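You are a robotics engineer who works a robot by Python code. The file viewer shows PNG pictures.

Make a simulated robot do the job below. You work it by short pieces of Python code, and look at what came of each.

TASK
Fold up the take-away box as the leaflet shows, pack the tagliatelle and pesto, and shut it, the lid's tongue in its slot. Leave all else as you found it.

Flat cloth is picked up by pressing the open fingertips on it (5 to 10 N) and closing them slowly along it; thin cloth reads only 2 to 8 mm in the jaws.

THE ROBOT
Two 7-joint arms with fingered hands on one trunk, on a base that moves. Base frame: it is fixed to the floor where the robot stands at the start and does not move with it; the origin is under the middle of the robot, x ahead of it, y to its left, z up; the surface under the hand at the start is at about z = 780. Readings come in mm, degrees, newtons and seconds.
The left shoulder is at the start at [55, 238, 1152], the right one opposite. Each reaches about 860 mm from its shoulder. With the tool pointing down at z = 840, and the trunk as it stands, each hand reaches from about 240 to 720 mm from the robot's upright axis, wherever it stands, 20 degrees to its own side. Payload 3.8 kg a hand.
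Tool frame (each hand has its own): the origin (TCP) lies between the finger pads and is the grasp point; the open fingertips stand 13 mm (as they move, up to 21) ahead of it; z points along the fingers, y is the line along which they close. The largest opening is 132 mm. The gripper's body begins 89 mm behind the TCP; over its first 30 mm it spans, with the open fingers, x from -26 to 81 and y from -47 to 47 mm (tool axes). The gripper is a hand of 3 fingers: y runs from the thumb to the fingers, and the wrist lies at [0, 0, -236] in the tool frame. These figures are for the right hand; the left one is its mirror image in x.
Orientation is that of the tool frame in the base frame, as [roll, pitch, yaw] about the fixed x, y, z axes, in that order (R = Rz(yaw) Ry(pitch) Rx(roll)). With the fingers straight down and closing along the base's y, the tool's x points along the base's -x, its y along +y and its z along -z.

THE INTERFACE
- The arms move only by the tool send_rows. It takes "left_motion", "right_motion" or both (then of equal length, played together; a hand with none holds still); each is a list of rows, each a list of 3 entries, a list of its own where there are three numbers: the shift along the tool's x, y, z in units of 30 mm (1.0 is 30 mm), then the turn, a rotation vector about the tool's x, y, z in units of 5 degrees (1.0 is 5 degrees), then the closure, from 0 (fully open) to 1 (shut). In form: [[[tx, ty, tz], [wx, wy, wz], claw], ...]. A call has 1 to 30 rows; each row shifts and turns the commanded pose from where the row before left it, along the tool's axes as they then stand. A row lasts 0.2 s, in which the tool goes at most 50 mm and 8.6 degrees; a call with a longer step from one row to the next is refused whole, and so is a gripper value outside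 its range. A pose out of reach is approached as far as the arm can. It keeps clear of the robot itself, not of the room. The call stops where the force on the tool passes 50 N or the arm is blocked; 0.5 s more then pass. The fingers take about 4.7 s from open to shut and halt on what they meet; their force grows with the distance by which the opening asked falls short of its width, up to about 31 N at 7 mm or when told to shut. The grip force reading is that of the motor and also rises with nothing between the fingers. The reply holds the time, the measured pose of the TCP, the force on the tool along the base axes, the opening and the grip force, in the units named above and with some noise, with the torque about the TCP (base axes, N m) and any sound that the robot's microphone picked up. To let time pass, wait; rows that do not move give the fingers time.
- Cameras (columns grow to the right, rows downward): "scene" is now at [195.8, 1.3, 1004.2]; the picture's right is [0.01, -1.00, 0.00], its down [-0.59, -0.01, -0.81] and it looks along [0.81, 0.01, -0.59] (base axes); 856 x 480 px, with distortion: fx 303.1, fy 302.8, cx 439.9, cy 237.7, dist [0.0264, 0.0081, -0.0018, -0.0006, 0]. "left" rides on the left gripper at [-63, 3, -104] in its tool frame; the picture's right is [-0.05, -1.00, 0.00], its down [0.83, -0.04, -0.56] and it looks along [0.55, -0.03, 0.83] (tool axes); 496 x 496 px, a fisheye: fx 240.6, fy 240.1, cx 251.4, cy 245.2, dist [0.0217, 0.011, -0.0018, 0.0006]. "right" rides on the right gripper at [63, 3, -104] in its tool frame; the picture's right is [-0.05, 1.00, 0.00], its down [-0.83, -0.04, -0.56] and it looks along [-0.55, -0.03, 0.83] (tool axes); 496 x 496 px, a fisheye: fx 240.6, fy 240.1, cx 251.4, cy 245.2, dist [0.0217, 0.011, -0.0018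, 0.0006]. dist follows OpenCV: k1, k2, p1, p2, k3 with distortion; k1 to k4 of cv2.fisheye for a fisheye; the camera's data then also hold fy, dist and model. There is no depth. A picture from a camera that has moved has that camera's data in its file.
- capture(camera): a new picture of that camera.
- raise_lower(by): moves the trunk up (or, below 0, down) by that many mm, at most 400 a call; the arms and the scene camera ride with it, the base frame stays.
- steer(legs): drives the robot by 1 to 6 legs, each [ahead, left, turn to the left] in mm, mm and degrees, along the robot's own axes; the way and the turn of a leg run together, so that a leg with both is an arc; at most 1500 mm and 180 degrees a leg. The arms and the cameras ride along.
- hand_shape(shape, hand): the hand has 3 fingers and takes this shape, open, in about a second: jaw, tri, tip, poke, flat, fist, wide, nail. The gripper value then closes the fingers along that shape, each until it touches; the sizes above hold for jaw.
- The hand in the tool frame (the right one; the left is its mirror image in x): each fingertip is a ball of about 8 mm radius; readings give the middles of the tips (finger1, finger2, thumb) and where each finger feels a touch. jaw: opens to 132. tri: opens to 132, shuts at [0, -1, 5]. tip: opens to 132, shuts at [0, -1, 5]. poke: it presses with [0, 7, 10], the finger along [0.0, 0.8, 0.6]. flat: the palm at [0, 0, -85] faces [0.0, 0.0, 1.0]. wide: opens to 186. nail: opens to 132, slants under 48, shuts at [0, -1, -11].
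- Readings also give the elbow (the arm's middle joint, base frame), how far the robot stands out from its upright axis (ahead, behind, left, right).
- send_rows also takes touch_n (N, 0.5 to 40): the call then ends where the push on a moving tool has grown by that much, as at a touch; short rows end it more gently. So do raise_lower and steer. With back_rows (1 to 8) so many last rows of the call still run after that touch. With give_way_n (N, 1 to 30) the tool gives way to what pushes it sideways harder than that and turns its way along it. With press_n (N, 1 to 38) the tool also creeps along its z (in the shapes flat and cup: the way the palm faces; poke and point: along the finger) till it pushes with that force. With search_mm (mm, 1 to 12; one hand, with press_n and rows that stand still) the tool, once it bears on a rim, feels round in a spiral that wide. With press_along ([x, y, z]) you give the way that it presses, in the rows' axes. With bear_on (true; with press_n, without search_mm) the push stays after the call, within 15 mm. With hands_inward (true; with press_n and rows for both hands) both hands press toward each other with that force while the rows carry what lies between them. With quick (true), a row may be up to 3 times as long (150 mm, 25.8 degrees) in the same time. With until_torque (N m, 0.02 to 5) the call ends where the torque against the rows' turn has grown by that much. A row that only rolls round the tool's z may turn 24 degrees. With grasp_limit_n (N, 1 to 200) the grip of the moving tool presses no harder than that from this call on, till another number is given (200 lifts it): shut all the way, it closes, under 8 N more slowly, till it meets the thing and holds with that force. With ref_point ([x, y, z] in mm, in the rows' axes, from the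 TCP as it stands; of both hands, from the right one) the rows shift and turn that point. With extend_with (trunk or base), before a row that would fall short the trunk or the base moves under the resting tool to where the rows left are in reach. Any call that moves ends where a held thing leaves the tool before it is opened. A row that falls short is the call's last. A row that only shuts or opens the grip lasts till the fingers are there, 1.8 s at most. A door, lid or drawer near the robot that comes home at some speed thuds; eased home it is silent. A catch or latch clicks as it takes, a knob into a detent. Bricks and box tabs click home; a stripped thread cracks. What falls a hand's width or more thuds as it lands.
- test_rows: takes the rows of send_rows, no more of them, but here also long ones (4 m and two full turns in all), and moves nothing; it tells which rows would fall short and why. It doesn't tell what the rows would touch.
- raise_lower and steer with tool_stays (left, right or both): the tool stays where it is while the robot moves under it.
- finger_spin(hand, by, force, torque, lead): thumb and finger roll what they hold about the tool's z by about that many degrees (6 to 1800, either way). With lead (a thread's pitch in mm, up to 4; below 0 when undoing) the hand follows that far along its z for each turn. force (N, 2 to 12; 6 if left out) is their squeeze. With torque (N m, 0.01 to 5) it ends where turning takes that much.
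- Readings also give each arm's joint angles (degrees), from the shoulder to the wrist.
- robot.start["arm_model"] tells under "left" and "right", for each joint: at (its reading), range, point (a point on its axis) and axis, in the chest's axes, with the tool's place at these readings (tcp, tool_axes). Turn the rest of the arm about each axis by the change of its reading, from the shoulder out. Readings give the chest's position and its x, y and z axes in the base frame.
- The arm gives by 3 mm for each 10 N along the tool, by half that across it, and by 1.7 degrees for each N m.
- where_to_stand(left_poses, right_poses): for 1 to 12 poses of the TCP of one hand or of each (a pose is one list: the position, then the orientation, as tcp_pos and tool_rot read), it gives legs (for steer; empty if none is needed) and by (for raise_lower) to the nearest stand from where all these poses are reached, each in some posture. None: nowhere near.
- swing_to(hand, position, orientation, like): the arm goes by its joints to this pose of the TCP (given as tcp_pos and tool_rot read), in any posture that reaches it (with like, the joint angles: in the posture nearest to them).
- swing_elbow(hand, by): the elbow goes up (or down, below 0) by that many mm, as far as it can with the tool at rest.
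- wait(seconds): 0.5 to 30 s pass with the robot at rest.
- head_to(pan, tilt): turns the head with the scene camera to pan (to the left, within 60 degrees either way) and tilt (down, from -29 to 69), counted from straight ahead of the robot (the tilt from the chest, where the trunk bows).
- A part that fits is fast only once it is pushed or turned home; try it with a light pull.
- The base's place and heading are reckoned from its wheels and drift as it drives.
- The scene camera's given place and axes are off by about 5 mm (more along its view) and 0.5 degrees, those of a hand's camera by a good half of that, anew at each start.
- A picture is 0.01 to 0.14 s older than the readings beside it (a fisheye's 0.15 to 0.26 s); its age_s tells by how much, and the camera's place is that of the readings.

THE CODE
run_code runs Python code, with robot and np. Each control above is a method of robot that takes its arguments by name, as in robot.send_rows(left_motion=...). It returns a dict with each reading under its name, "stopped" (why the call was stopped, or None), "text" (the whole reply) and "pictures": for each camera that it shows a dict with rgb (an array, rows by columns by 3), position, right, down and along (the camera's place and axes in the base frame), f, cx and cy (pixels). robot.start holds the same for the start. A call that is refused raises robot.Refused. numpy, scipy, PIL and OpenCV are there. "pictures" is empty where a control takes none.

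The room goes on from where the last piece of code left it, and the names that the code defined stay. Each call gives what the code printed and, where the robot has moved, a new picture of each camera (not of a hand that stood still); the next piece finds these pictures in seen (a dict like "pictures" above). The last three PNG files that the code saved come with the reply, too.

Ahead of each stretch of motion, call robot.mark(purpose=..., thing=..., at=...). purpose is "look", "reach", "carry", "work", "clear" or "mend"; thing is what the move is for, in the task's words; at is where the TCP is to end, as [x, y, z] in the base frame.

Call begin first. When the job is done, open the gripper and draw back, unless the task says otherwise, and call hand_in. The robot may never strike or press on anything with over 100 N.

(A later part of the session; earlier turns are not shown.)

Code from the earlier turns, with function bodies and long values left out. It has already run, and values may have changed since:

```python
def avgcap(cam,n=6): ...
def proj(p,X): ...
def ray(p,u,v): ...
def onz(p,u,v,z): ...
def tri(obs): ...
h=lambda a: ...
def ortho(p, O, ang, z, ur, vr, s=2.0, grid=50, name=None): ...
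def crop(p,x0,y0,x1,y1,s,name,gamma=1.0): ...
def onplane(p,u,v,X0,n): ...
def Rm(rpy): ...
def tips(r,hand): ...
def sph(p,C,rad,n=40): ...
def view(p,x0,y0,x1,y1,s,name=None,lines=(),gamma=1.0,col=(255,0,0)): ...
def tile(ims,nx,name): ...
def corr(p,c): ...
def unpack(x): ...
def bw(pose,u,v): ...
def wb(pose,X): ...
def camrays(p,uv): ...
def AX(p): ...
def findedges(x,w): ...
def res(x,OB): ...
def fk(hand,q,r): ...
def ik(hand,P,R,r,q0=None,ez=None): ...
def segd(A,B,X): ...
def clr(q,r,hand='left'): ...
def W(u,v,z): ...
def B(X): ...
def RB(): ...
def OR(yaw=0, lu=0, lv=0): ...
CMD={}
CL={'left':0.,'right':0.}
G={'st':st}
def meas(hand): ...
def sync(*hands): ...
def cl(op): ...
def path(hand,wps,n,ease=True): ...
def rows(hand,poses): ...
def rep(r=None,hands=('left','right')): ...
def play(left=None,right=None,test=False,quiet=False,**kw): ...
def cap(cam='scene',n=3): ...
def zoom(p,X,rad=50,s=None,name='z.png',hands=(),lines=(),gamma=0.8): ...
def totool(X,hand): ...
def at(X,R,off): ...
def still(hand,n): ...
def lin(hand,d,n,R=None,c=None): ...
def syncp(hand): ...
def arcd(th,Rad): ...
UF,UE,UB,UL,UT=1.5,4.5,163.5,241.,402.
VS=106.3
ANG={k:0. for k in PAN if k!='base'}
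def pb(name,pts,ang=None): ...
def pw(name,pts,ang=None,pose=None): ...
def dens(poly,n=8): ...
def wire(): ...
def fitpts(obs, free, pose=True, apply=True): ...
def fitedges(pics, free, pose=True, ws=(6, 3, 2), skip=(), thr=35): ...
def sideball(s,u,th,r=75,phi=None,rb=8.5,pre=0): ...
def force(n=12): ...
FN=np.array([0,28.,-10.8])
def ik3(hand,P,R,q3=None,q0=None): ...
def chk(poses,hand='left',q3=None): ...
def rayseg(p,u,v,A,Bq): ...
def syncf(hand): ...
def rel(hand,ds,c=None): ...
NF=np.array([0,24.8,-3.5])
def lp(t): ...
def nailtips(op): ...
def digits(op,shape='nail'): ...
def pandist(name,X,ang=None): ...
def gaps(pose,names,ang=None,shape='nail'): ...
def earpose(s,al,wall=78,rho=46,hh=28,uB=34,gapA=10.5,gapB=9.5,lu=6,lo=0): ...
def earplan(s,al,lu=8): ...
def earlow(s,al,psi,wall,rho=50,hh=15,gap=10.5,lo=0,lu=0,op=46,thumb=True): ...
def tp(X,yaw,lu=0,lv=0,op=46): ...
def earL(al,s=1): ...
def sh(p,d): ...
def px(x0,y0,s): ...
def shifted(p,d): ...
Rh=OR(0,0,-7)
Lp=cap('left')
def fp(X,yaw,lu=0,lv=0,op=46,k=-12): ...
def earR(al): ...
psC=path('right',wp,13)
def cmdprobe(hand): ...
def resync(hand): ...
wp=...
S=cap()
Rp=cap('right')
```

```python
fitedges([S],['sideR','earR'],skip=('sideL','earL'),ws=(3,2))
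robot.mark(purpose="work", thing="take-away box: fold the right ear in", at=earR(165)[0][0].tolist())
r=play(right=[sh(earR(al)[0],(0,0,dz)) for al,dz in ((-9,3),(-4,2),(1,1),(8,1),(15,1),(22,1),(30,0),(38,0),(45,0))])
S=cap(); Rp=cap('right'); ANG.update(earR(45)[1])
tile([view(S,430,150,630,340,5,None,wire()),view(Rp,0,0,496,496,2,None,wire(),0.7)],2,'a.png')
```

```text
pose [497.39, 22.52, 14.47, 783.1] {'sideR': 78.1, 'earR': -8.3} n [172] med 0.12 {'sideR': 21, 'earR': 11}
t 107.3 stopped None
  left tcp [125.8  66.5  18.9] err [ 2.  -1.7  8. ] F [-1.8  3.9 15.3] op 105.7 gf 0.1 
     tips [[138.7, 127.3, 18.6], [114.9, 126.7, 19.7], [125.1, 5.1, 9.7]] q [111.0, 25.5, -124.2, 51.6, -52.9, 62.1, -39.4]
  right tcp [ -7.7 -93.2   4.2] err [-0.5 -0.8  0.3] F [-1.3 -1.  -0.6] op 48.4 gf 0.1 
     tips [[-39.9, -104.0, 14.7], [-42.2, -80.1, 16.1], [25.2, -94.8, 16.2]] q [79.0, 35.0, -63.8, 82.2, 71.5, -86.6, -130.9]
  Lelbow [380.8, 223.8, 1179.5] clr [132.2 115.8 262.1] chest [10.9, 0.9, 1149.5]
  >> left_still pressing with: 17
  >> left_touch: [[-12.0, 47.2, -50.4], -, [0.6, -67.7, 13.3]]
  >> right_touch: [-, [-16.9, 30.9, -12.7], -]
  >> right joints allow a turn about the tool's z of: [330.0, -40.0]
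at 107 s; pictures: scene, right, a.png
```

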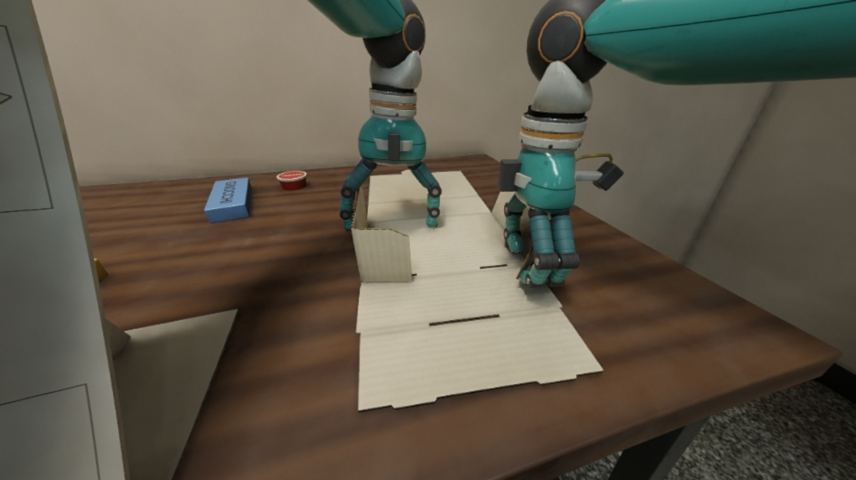

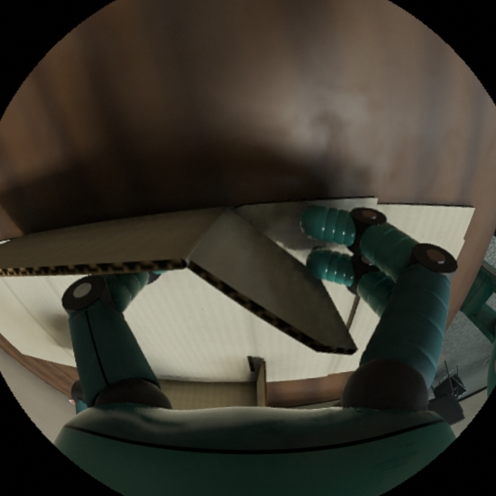

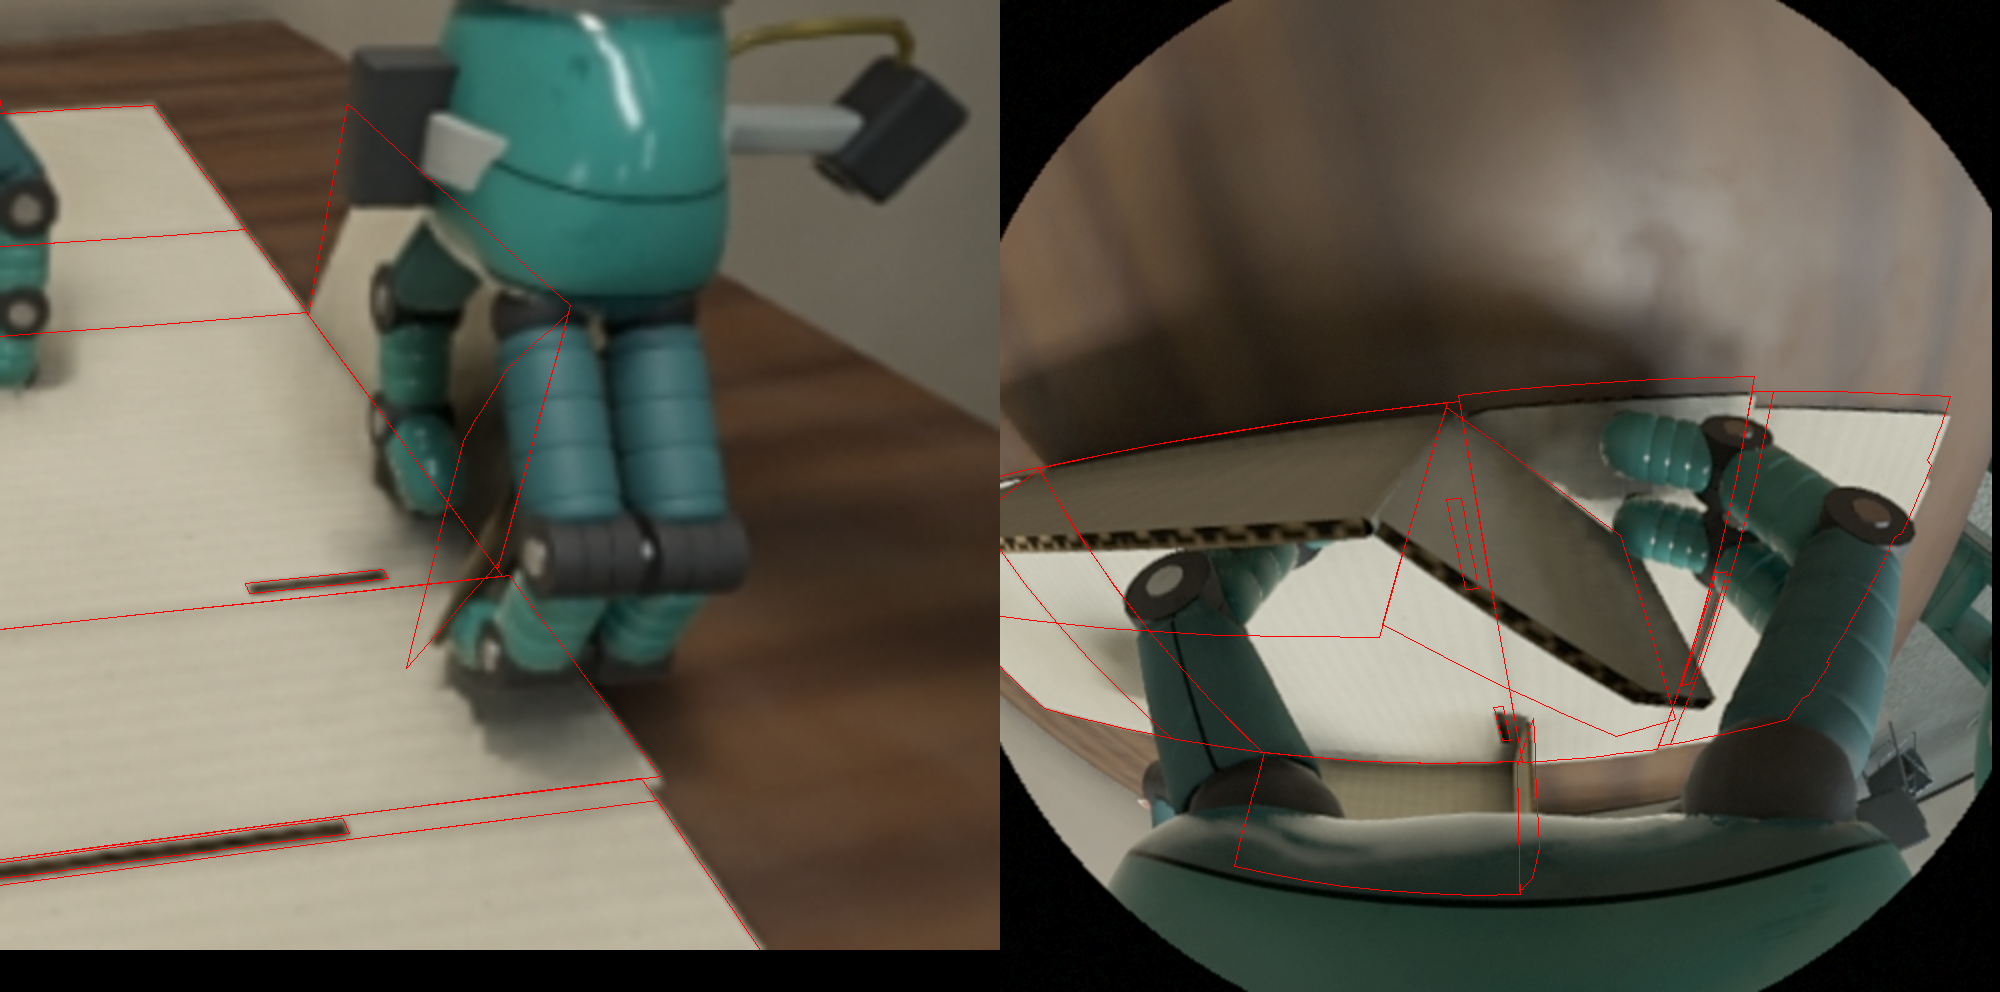

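```python
def earR(al):
    I=lambda xs,ys:float(np.interp(al,xs,ys))
    a=dict(ANG); a['sideR']=I([45,90,135,166],[77,77,75,73]); a['earR']=al
    hh=I([45,90,130,166],[9,9,11,13]); op=47
    R=OR(90+I([30,60,100,130,166],[4,-10,-20,-20,-10]),0,-I([0,60],[8,0])); fg=nailtips(op)[1]
    E0=pw('earR',(UE,-(VS+hh)),a)[0]; Ed=pw('earR',(UE-1,-(VS+hh)),a)[0]-E0; En=pw('earR',(UE,-(VS+hh),-1),a)[0]-E0
    rho=I([100,135,166],[38,51,47]) if al>100 else 50+12*(R[:,0]@Ed)
    X=E0+Ed*rho+En*(10+12*abs(R[:,0]@En))+RB()@[0,I([45,90],[0,2.5]),0]
    return (at(X,R,fg),R,cl(op)),a
r=play(right=[earR(al)[0] for al in (52,64,78,92,104,114,123,131,137,140)])
S=cap(); Rp=cap('right'); ANG.update(earR(140)[1])
tile([view(S,430,150,630,340,5,None,wire()),view(Rp,0,0,496,496,2,None,wire(),0.6)],2,'a.png')
```

```text
t 110.1 stopped None
  left tcp [125.8  66.5  18.9] err [ 2.  -1.7  8. ] F [-1.4  4.  16.9] op 104.4 gf 0.0 
     tips [[138.2, 126.5, 20.0], [114.9, 126.7, 19.5], [125.2, 5.0, 9.8]] q [111.0, 25.6, -124.2, 51.6, -52.8, 62.0, -39.3]
  right tcp [ 63.3 -74.1  13.6] err [ 0.7 -1.1  1.4] F [-0.  -0.5  1.2] op 48.3 gf 0.1 
     tips [[29.3, -75.9, 24.6], [36.3, -52.3, 24.5], [94.8, -83.6, 25.7]] q [86.3, 22.1, -62.8, 56.6, 70.4, -86.7, -127.1]
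  Lelbow [380.8, 223.8, 1179.5] clr [132.4 115.8 261.8] chest [10.8, 1.0, 1149.5]
  >> left_still pressing with: 17
  >> left_touch: [-, [11.6, 49.4, -50.5], [0.3, -67.9, 13.3]]
  >> right_touch: [[16.2, 27.3, -5.7], -, -]
  >> right joints allow a turn about the tool's z of: [340.0, -40.0]
at 110 s; pictures: scene, right, a.png
```

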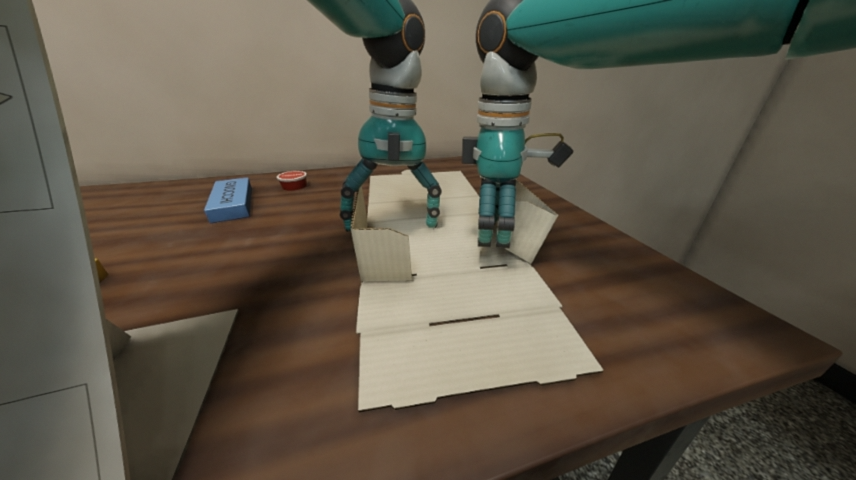

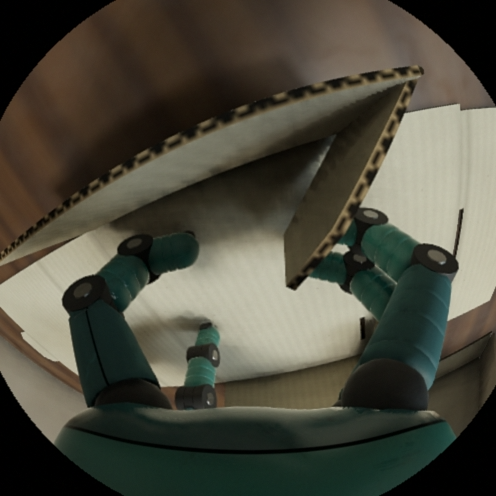

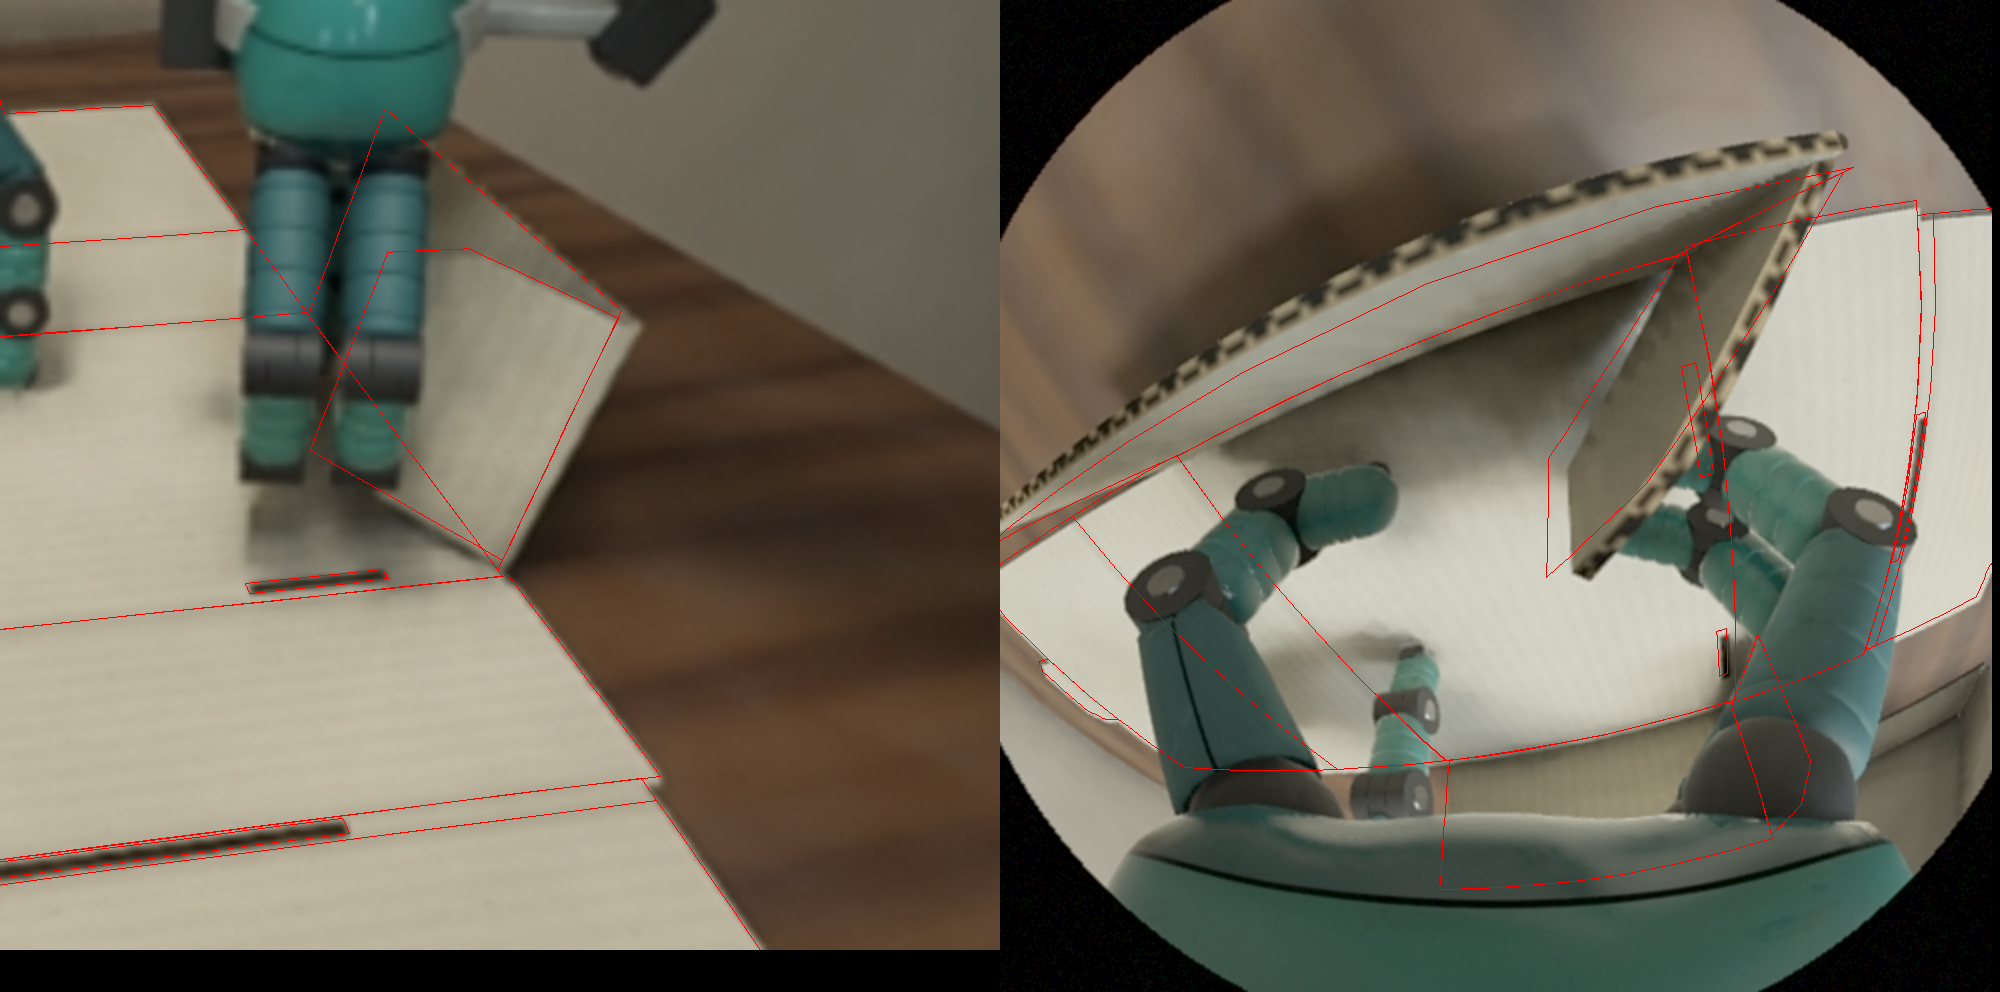

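```python
r=play(right=[sh(earR(al)[0],(0,0,-1)) for al in (146,153,160,165,168)],touch_n=6,quiet=True); rep(hands=['right'])
Ra_=cap('right'); ANG.update(earR(166)[1]); i1=view(Ra_,0,0,496,496,2,None,wire(),0.6)
if r['stopped']: resync('right')
ps=[sh(earR(al)[0],(0,dv,-2)) for al,dv in ((158,0),(142,0),(124,3),(106,10),(90,14))]
robot.mark(purpose="clear", thing="take-away box: right ear", at=W(-10,-15,14).tolist())
ps+=[(W(12,-50,10),OR(78),cl(44)),(W(4,-30,12),OR(84),cl(40)),(W(-6,-16,14),OR(88),cl(40)),(W(-16,-12,15),OR(90),cl(40))]
r=play(right=ps)
S=cap(); Rp=cap('right'); ANG.update(sideR=72,earR=82)
tile([i1,view(S,430,150,630,340,5,None,wire())],2,'a.png')
Rf=OR(90,-14)
play(right=path('right',[(at(W(-166,-5,8),Rf,FN),Rf,cl(40)),(at(W(-150,-5,55),OR(90,-27),FN),OR(90,-27),cl(40))],12),test=True)
```

```text
t 111.6 stopped None
  right tcp [ 76.2 -84.6  10.3] err [-0.8 -0.2  0.9] F [-0.8  1.2 -0.3] op 47.7 gf 0.1 
     tips [[43.5, -91.2, 21.6], [46.6, -66.6, 21.3], [108.7, -90.0, 22.3]] q [87.6, 20.3, -62.9, 49.3, 71.2, -85.3, -139.5]
  Lelbow [377.7, 225.9, 1176.0] clr [131.7 115.5 262.3] chest [10.4, 0.9, 1149.5]
  >> left_still pressing with: 17
  >> left_touch: [-, [12.1, 48.6, -49.9], [1.3, -68.3, 12.7]]
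  >> right_touch: [[16.2, 27.0, -2.7], -, -]
  >> right joints allow a turn about the tool's z of: [320.0, -30.0]
t 113.9 stopped None
  left tcp [127.8  67.2  18.6] err [ 3.9 -1.   7.7] F [-2.   3.5 16.6] op 104.2 gf 0.1 
     tips [[139.4, 128.8, 19.5], [116.7, 128.4, 19.2], [127.5, 6.0, 8.8]] q [110.9, 25.5, -124.2, 51.5, -52.8, 62.1, -39.4]
  right tcp [-14.2 -13.   15.2] err [ 1.8 -1.   0.2] F [ 0.1 -0.8 -0.7] op 39.0 gf 0.0 
     tips [[-43.0, -25.0, 26.3], [-42.6, -0.7, 26.2], [14.8, -13.2, 27.1]] q [83.2, 25.2, -66.1, 80.7, 69.9, -89.9, -124.7]
  Lelbow [381.5, 228.0, 1176.6] clr [132.1 115.7 262. ] chest [10.8, 1.0, 1149.7]
  >> left_still pressing with: 17
  >> left_touch: [-, -, [1.0, -68.2, 13.2]]
  >> right joints allow a turn about the tool's z of: [320.0, -50.0]
every row is in reach
right fingertips at the last pose, as now bent (base frame): [[357.0, -32.0, 840.0], [351.0, -9.0, 840.0], [403.0, -8.0, 866.0]]
at 114 s; pictures: scene, right, a.png
```

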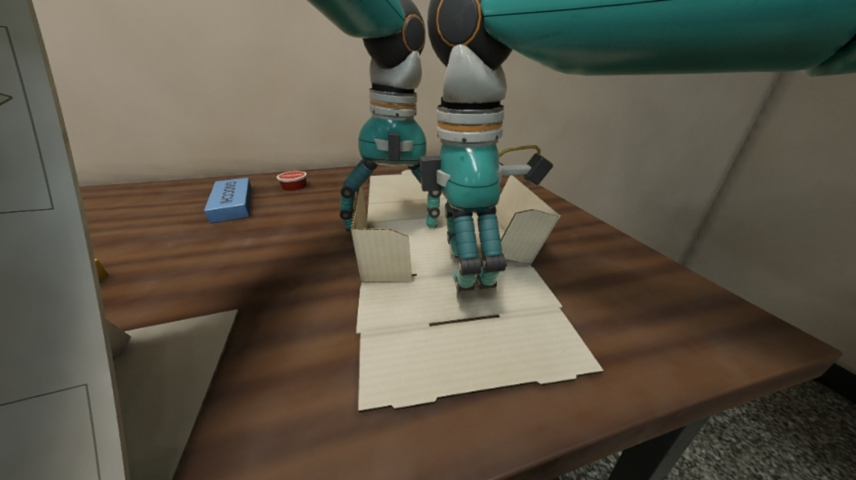

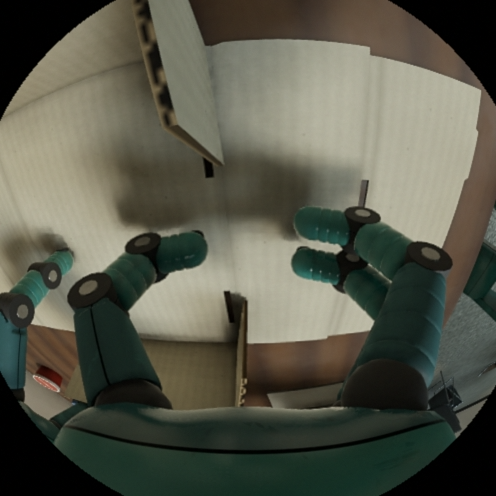

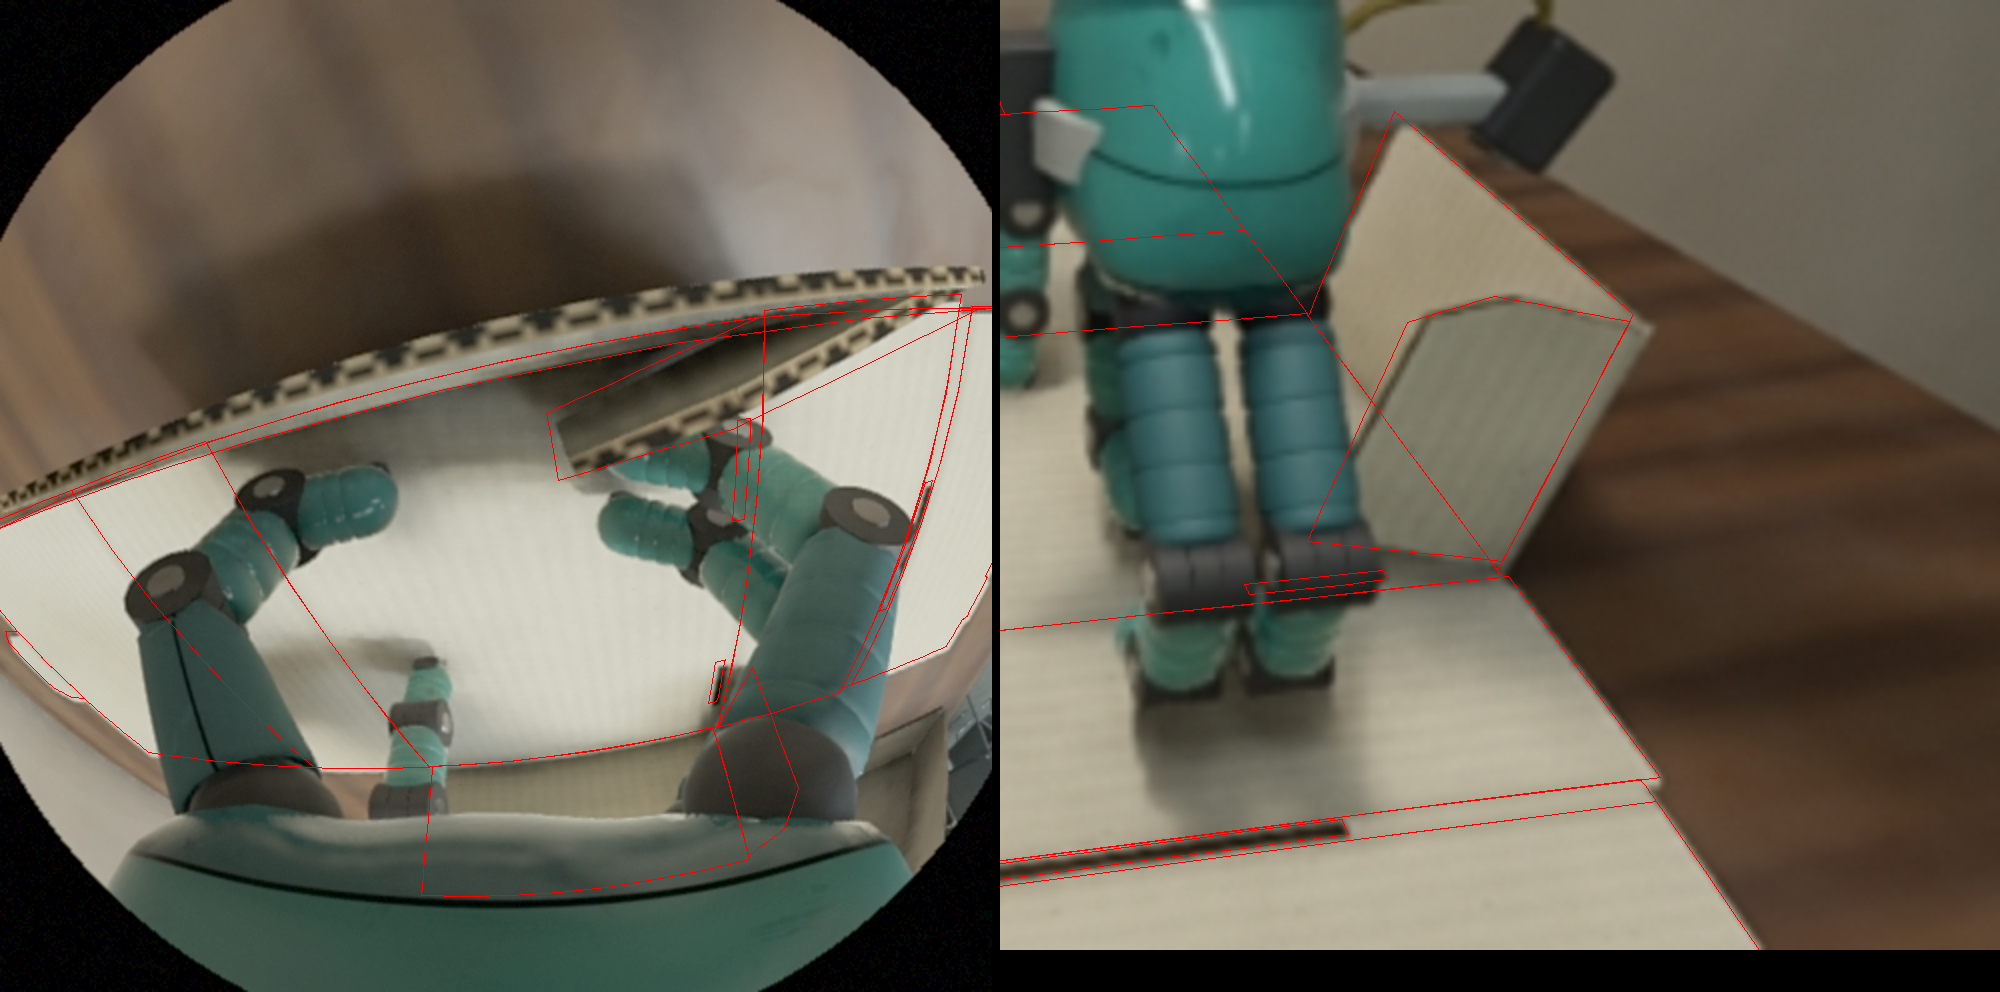

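```python
ANG.update(sideR=69,earR=83)
robot.mark(purpose="reach", thing="take-away box: front wall's edge", at=at(W(-160,-5,5),Rf,FN).tolist())
r=play(right=path('right',[(at(W(-140,-6,26),OR(90,-11),FN),OR(90,-11),cl(40)),(at(W(-168,-5,9),Rf,FN),Rf,cl(40))],9))
S=cap(); Rp=cap('right')
tile([view(S,380,280,620,480,4,None,wire()),view(Rp,0,0,496,496,2,None,wire(),0.6)],2,'a.png'); print(r['right_fingertips'])
```

```text
t 116.8 stopped None
  left tcp [127.7  67.4  18.5] err [ 3.9 -0.8  7.6] F [-1.3  3.6 16.6] op 103.3 gf 0.0 
     tips [[139.4, 129.1, 19.5], [116.4, 127.6, 18.3], [127.1, 5.6, 8.8]] q [110.9, 25.5, -124.2, 51.5, -52.8, 62.1, -39.4]
  right tcp [-138.2   -5.6    6.1] err [ 0.1 -0.6  0.8] F [-0.4 -0.2  0.8] op 39.0 gf 0.0 
     tips [[-168.8, -17.6, 9.9], [-168.3, 6.7, 9.9], [-113.0, -5.8, 24.7]] q [73.5, 34.7, -72.9, 121.1, 49.7, -92.4, -96.5]
  Lelbow [381.5, 228.0, 1176.6] clr [132.1 115.7 262. ] chest [10.8, 1.0, 1149.7]
  >> left_still pressing with: 17
  >> left_touch: [-, -, [1.3, -67.9, 13.5]]
  >> right joints allow a turn about the tool's z of: [300.0, -160.0]
[[12.0, 28.9, -11.0], [-12.3, 28.4, -10.9], [0.3, -28.9, -12.0]]
at 117 s; pictures: scene, right, a.png
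```

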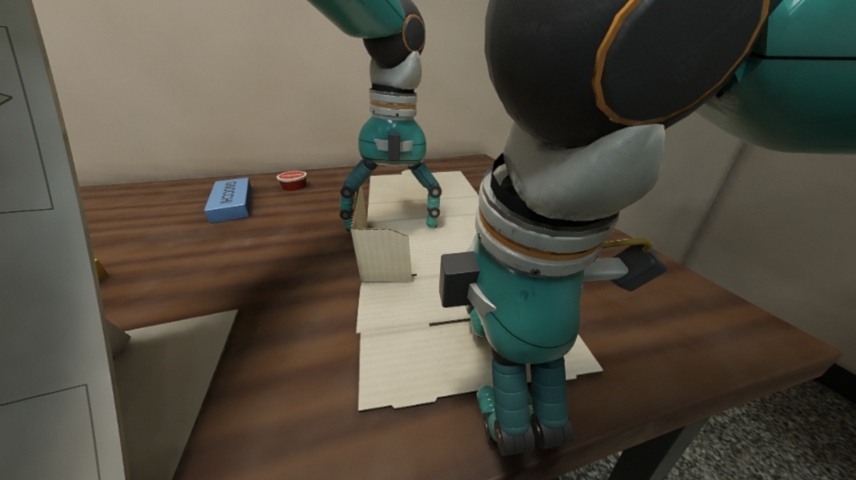

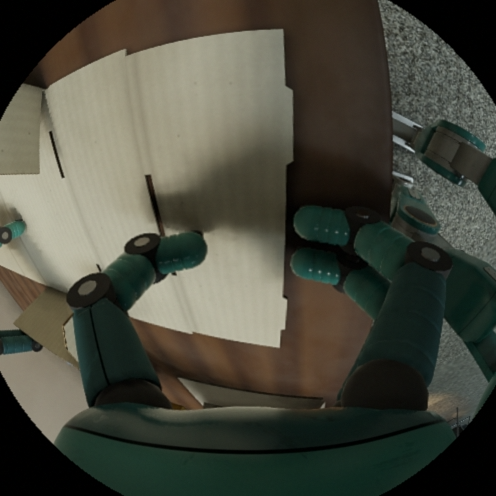

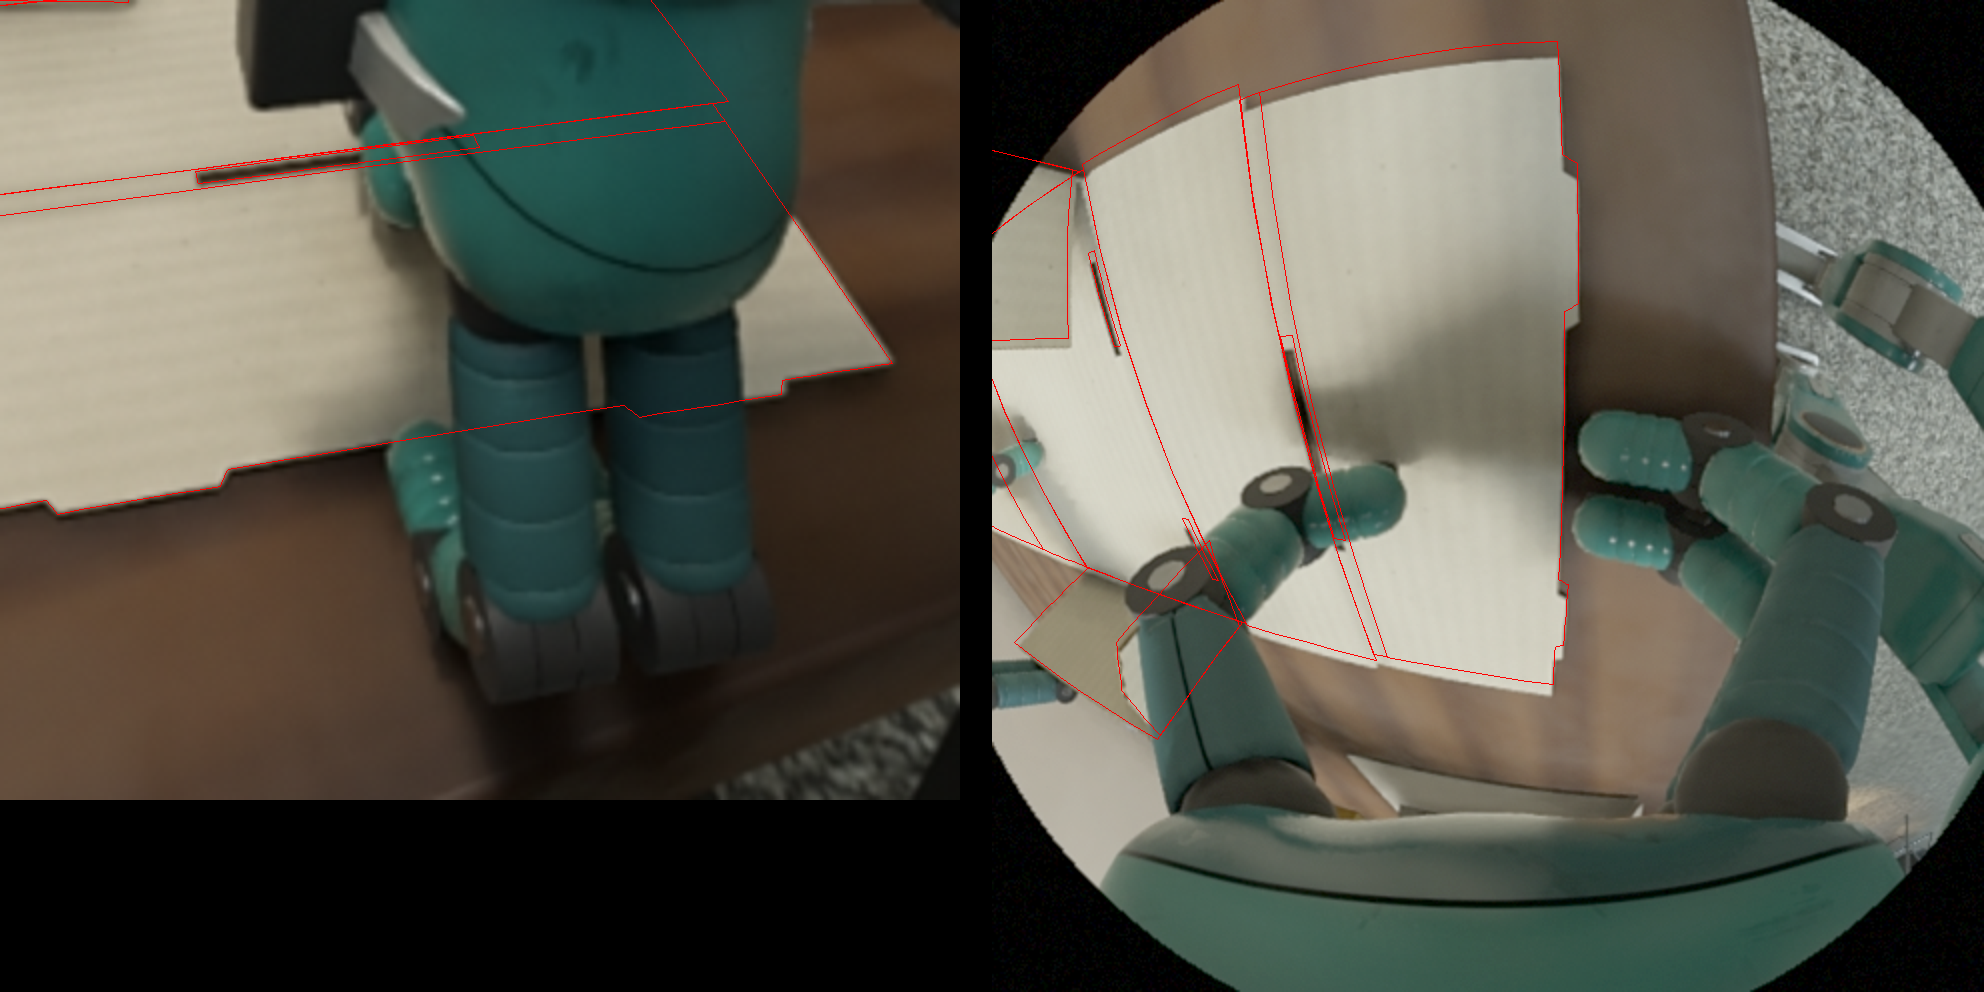

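```python
r=play(right=rel('right',[(1,0,-2),(2,0,-3.5),(3,0,-4),(4,0,-4),(6,0,-4),(8,0,-4),(10,0,-4),(12,0,-4),(13.5,0,-4),(13.5,0,-4),(13.5,0,-4)]),press_n=5.5)
print(r['right_fingertips'])
Rp=cap('right'); S=cap(); crop(Rp,240,170,400,310,8,'a.png',0.6); fitedges([S],[],skip=('sideL','earL','sideR','earR'),ws=(3,2))
```

```text
t 119.5 stopped None
  left tcp [129.7  66.3  18.3] err [ 5.8 -1.9  7.4] F [ 1.9  2.3 14.5] op 104.6 gf 0.1 
     tips [[141.2, 128.0, 19.3], [118.1, 127.9, 19.0], [129.3, 4.4, 8.6]] q [110.7, 25.3, -124.2, 50.7, -52.8, 62.2, -39.5]
  right tcp [-127.4   -4.4    1.5] err [-2.7  0.6  0.2] F [-9.8 -0.3  3.8] op 41.2 gf 0.0 
     tips [[-158.2, -16.5, 4.9], [-158.4, 7.5, 4.7], [-102.1, -4.7, 19.8]] q [73.9, 34.2, -72.8, 118.1, 50.4, -90.9, -98.5]
  Lelbow [379.5, 224.0, 1174.6] clr [130.6 114.9 263.1] chest [10.5, 0.7, 1149.6]
  >> left_mean force: [-0.25, 2.9, 15.77]
  >> left_still pressing with: 17
  >> left_touch: [-, [11.9, 48.0, -51.4], [2.1, -67.7, 11.5]]
  >> right_mean force: [-8.15, -2.65, 4.93]
  >> right_touch: [[12.2, 25.9, -3.1], [-10.9, 26.1, -2.1], -]
  >> right joints allow a turn about the tool's z of: [300.0, -150.0]
[[12.0, 29.2, -10.4], [-12.0, 29.4, -10.2], [0.3, -28.9, -12.0]]
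pose [499.28, 22.28, 14.29, 783.1] {} n [105] med 0.13 {}
at 120 s; pictures: scene, right, a.png
```

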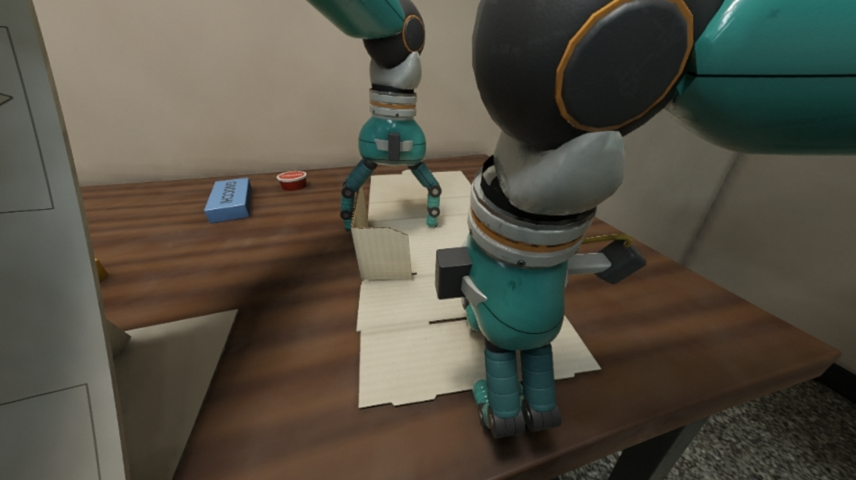

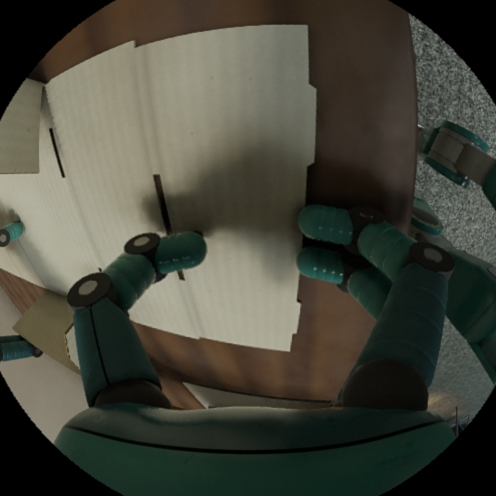

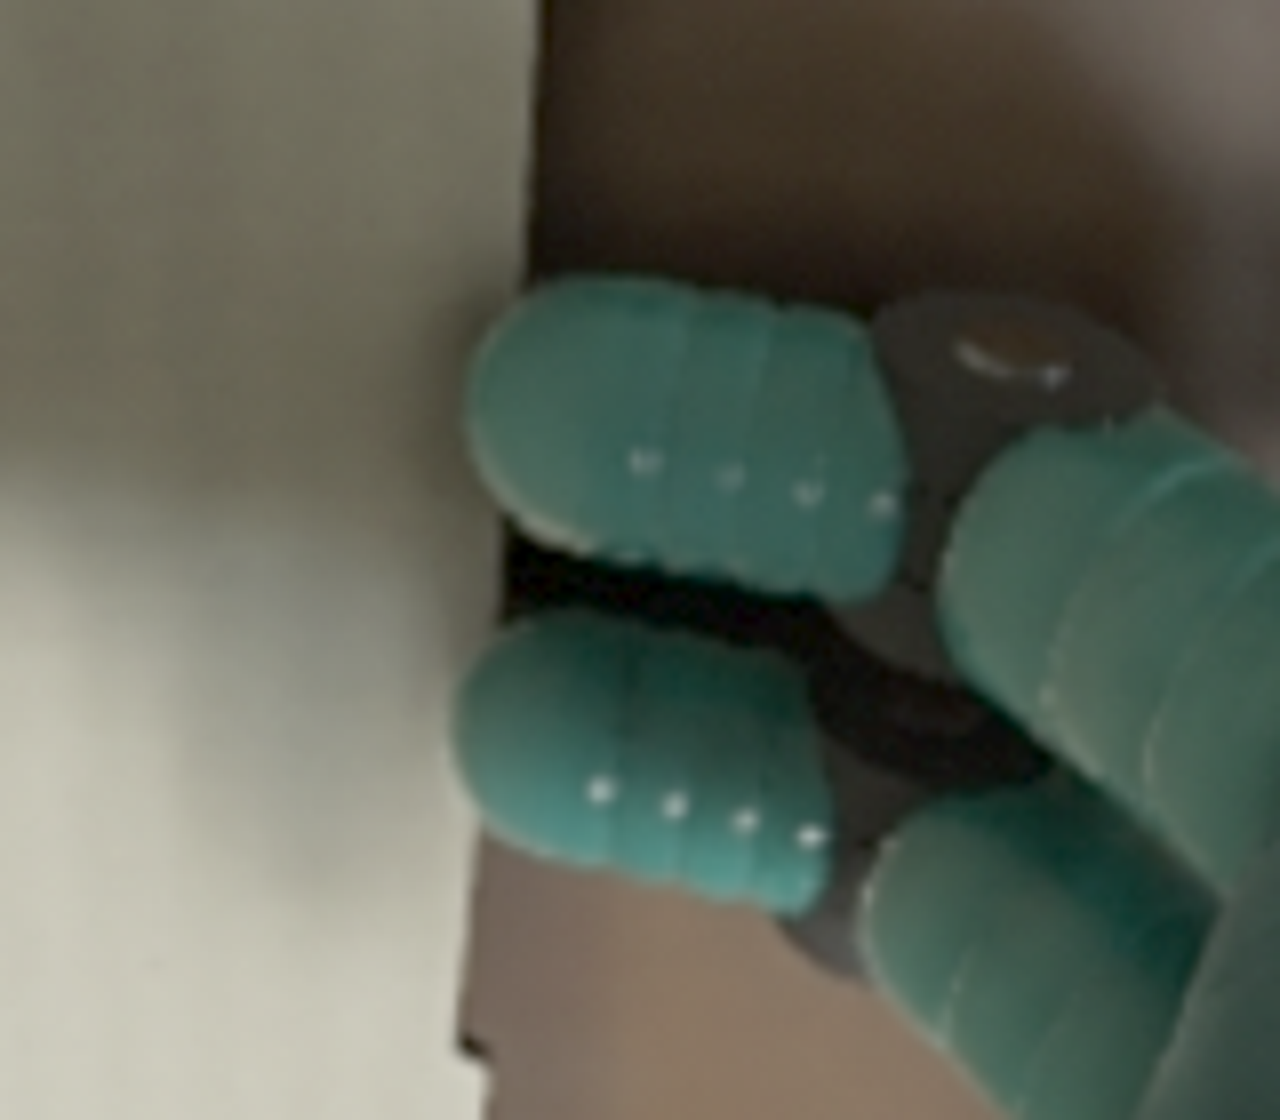

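```python
resync('right'); N0=CMD['right'][0]+CMD['right'][1]@NF; print(B(N0))
robot.mark(purpose="work", thing="take-away box: fold the front wall up", at=W(20,-20,130).tolist())
def fl(t):
    Rt=OR(90,-14-0.4*max(t-8,0)); tr=np.radians(t)
    return (at(N0+RB()@[73*(1-np.cos(tr))+min(t,5)/5*1.0,0,73*np.sin(tr)],Rt,NF),Rt,cl(40))
r=play(right=[fl(t) for t in (2,5,9,13,16)])
if 'right_touch' in r:
    r=play(right=[fl(t) for t in (20,26,32,36,38)])
S=cap(); Rp=cap('right'); ANG.update(spine=20,inner=18); fitedges([S,Rp],['front','spine','inner'],skip=('sideL','earL','sideR','earR'),ws=(8,4,2))
tile([view(S,330,200,620,440,3.4,None,wire()),view(Rp,0,0,496,496,2,None,wire(),0.6)],2,'a.png')
```

```text
[-151.2   -4.8   -1.7]
t 121.0 stopped None
  left tcp [128.2  67.1  18.6] err [ 6.4 -2.2  7.7] F [ 4.4  1.1 18.1] op 104.6 gf 0.1 
     tips [[138.9, 128.9, 19.3], [115.8, 126.9, 19.2], [128.7, 5.1, 9.3]] q [110.6, 25.3, -124.1, 50.6, -52.8, 61.9, -39.1]
  right tcp [-126.4   -5.2   22.8] err [-3.7 -0.3  0.4] F [-12.1  -1.2   1.1] op 40.6 gf 0.1 
     tips [[-156.7, -17.4, 25.7], [-156.8, 7.9, 25.6], [-102.0, -5.4, 42.5]] q [75.1, 34.9, -72.1, 121.4, 49.2, -92.6, -96.2]
  Lelbow [379.5, 224.0, 1174.6] clr [130.6 114.7 262.9] chest [10.1, 0.5, 1149.8]
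  >> left_still pressing with: 17
  >> left_touch: [-, [10.9, 48.9, -50.6], [2.8, -68.8, 12.6]]
  >> right_touch: [[12.6, 23.8, -3.7], [-10.0, 23.8, -2.9], -]
  >> right joints allow a turn about the tool's z of: [300.0, -160.0]
t 122.5 stopped None
  left tcp [128.4  66.7  18.5] err [ 6.5 -2.6  7.6] F [ 5.4  0.6 17.3] op 104.4 gf 0.1 
     tips [[139.0, 128.5, 19.1], [115.9, 126.5, 19.0], [128.8, 4.8, 9.3]] q [110.6, 25.3, -124.1, 50.6, -52.8, 61.9, -39.1]
  right tcp [-113.7   -5.1   52.1] err [-2.8 -0.2  1.1] F [-10.4  -2.2   4.6] op 37.8 gf 0.0 
     tips [[-142.2, -17.5, 52.0], [-141.7, 6.9, 50.6], [-92.7, -5.2, 75.3]] q [77.0, 35.8, -72.6, 126.8, 42.2, -95.0, -92.6]
  Lelbow [379.5, 224.0, 1174.6] clr [131.5 115.  262. ] chest [9.1, 0.6, 1150.6]
  >> left_still pressing with: 17
  >> left_touch: [-, [12.4, 49.0, -51.0], [3.0, -68.1, 13.0]]
  >> right_touch: [[11.3, 22.8, -2.8], [-10.9, 22.4, -3.1], -]
  >> right joints allow a turn about the tool's z of: [300.0, -170.0]
pose [500.78, 27.19, 14.25, 783.1] {'front': 0.4, 'spine': 28.3, 'inner': 9.8} n [95, 161] med 0.51 {'front': 43, 'spine': 0, 'inner': 63}
at 123 s; pictures: scene, right, a.png
```

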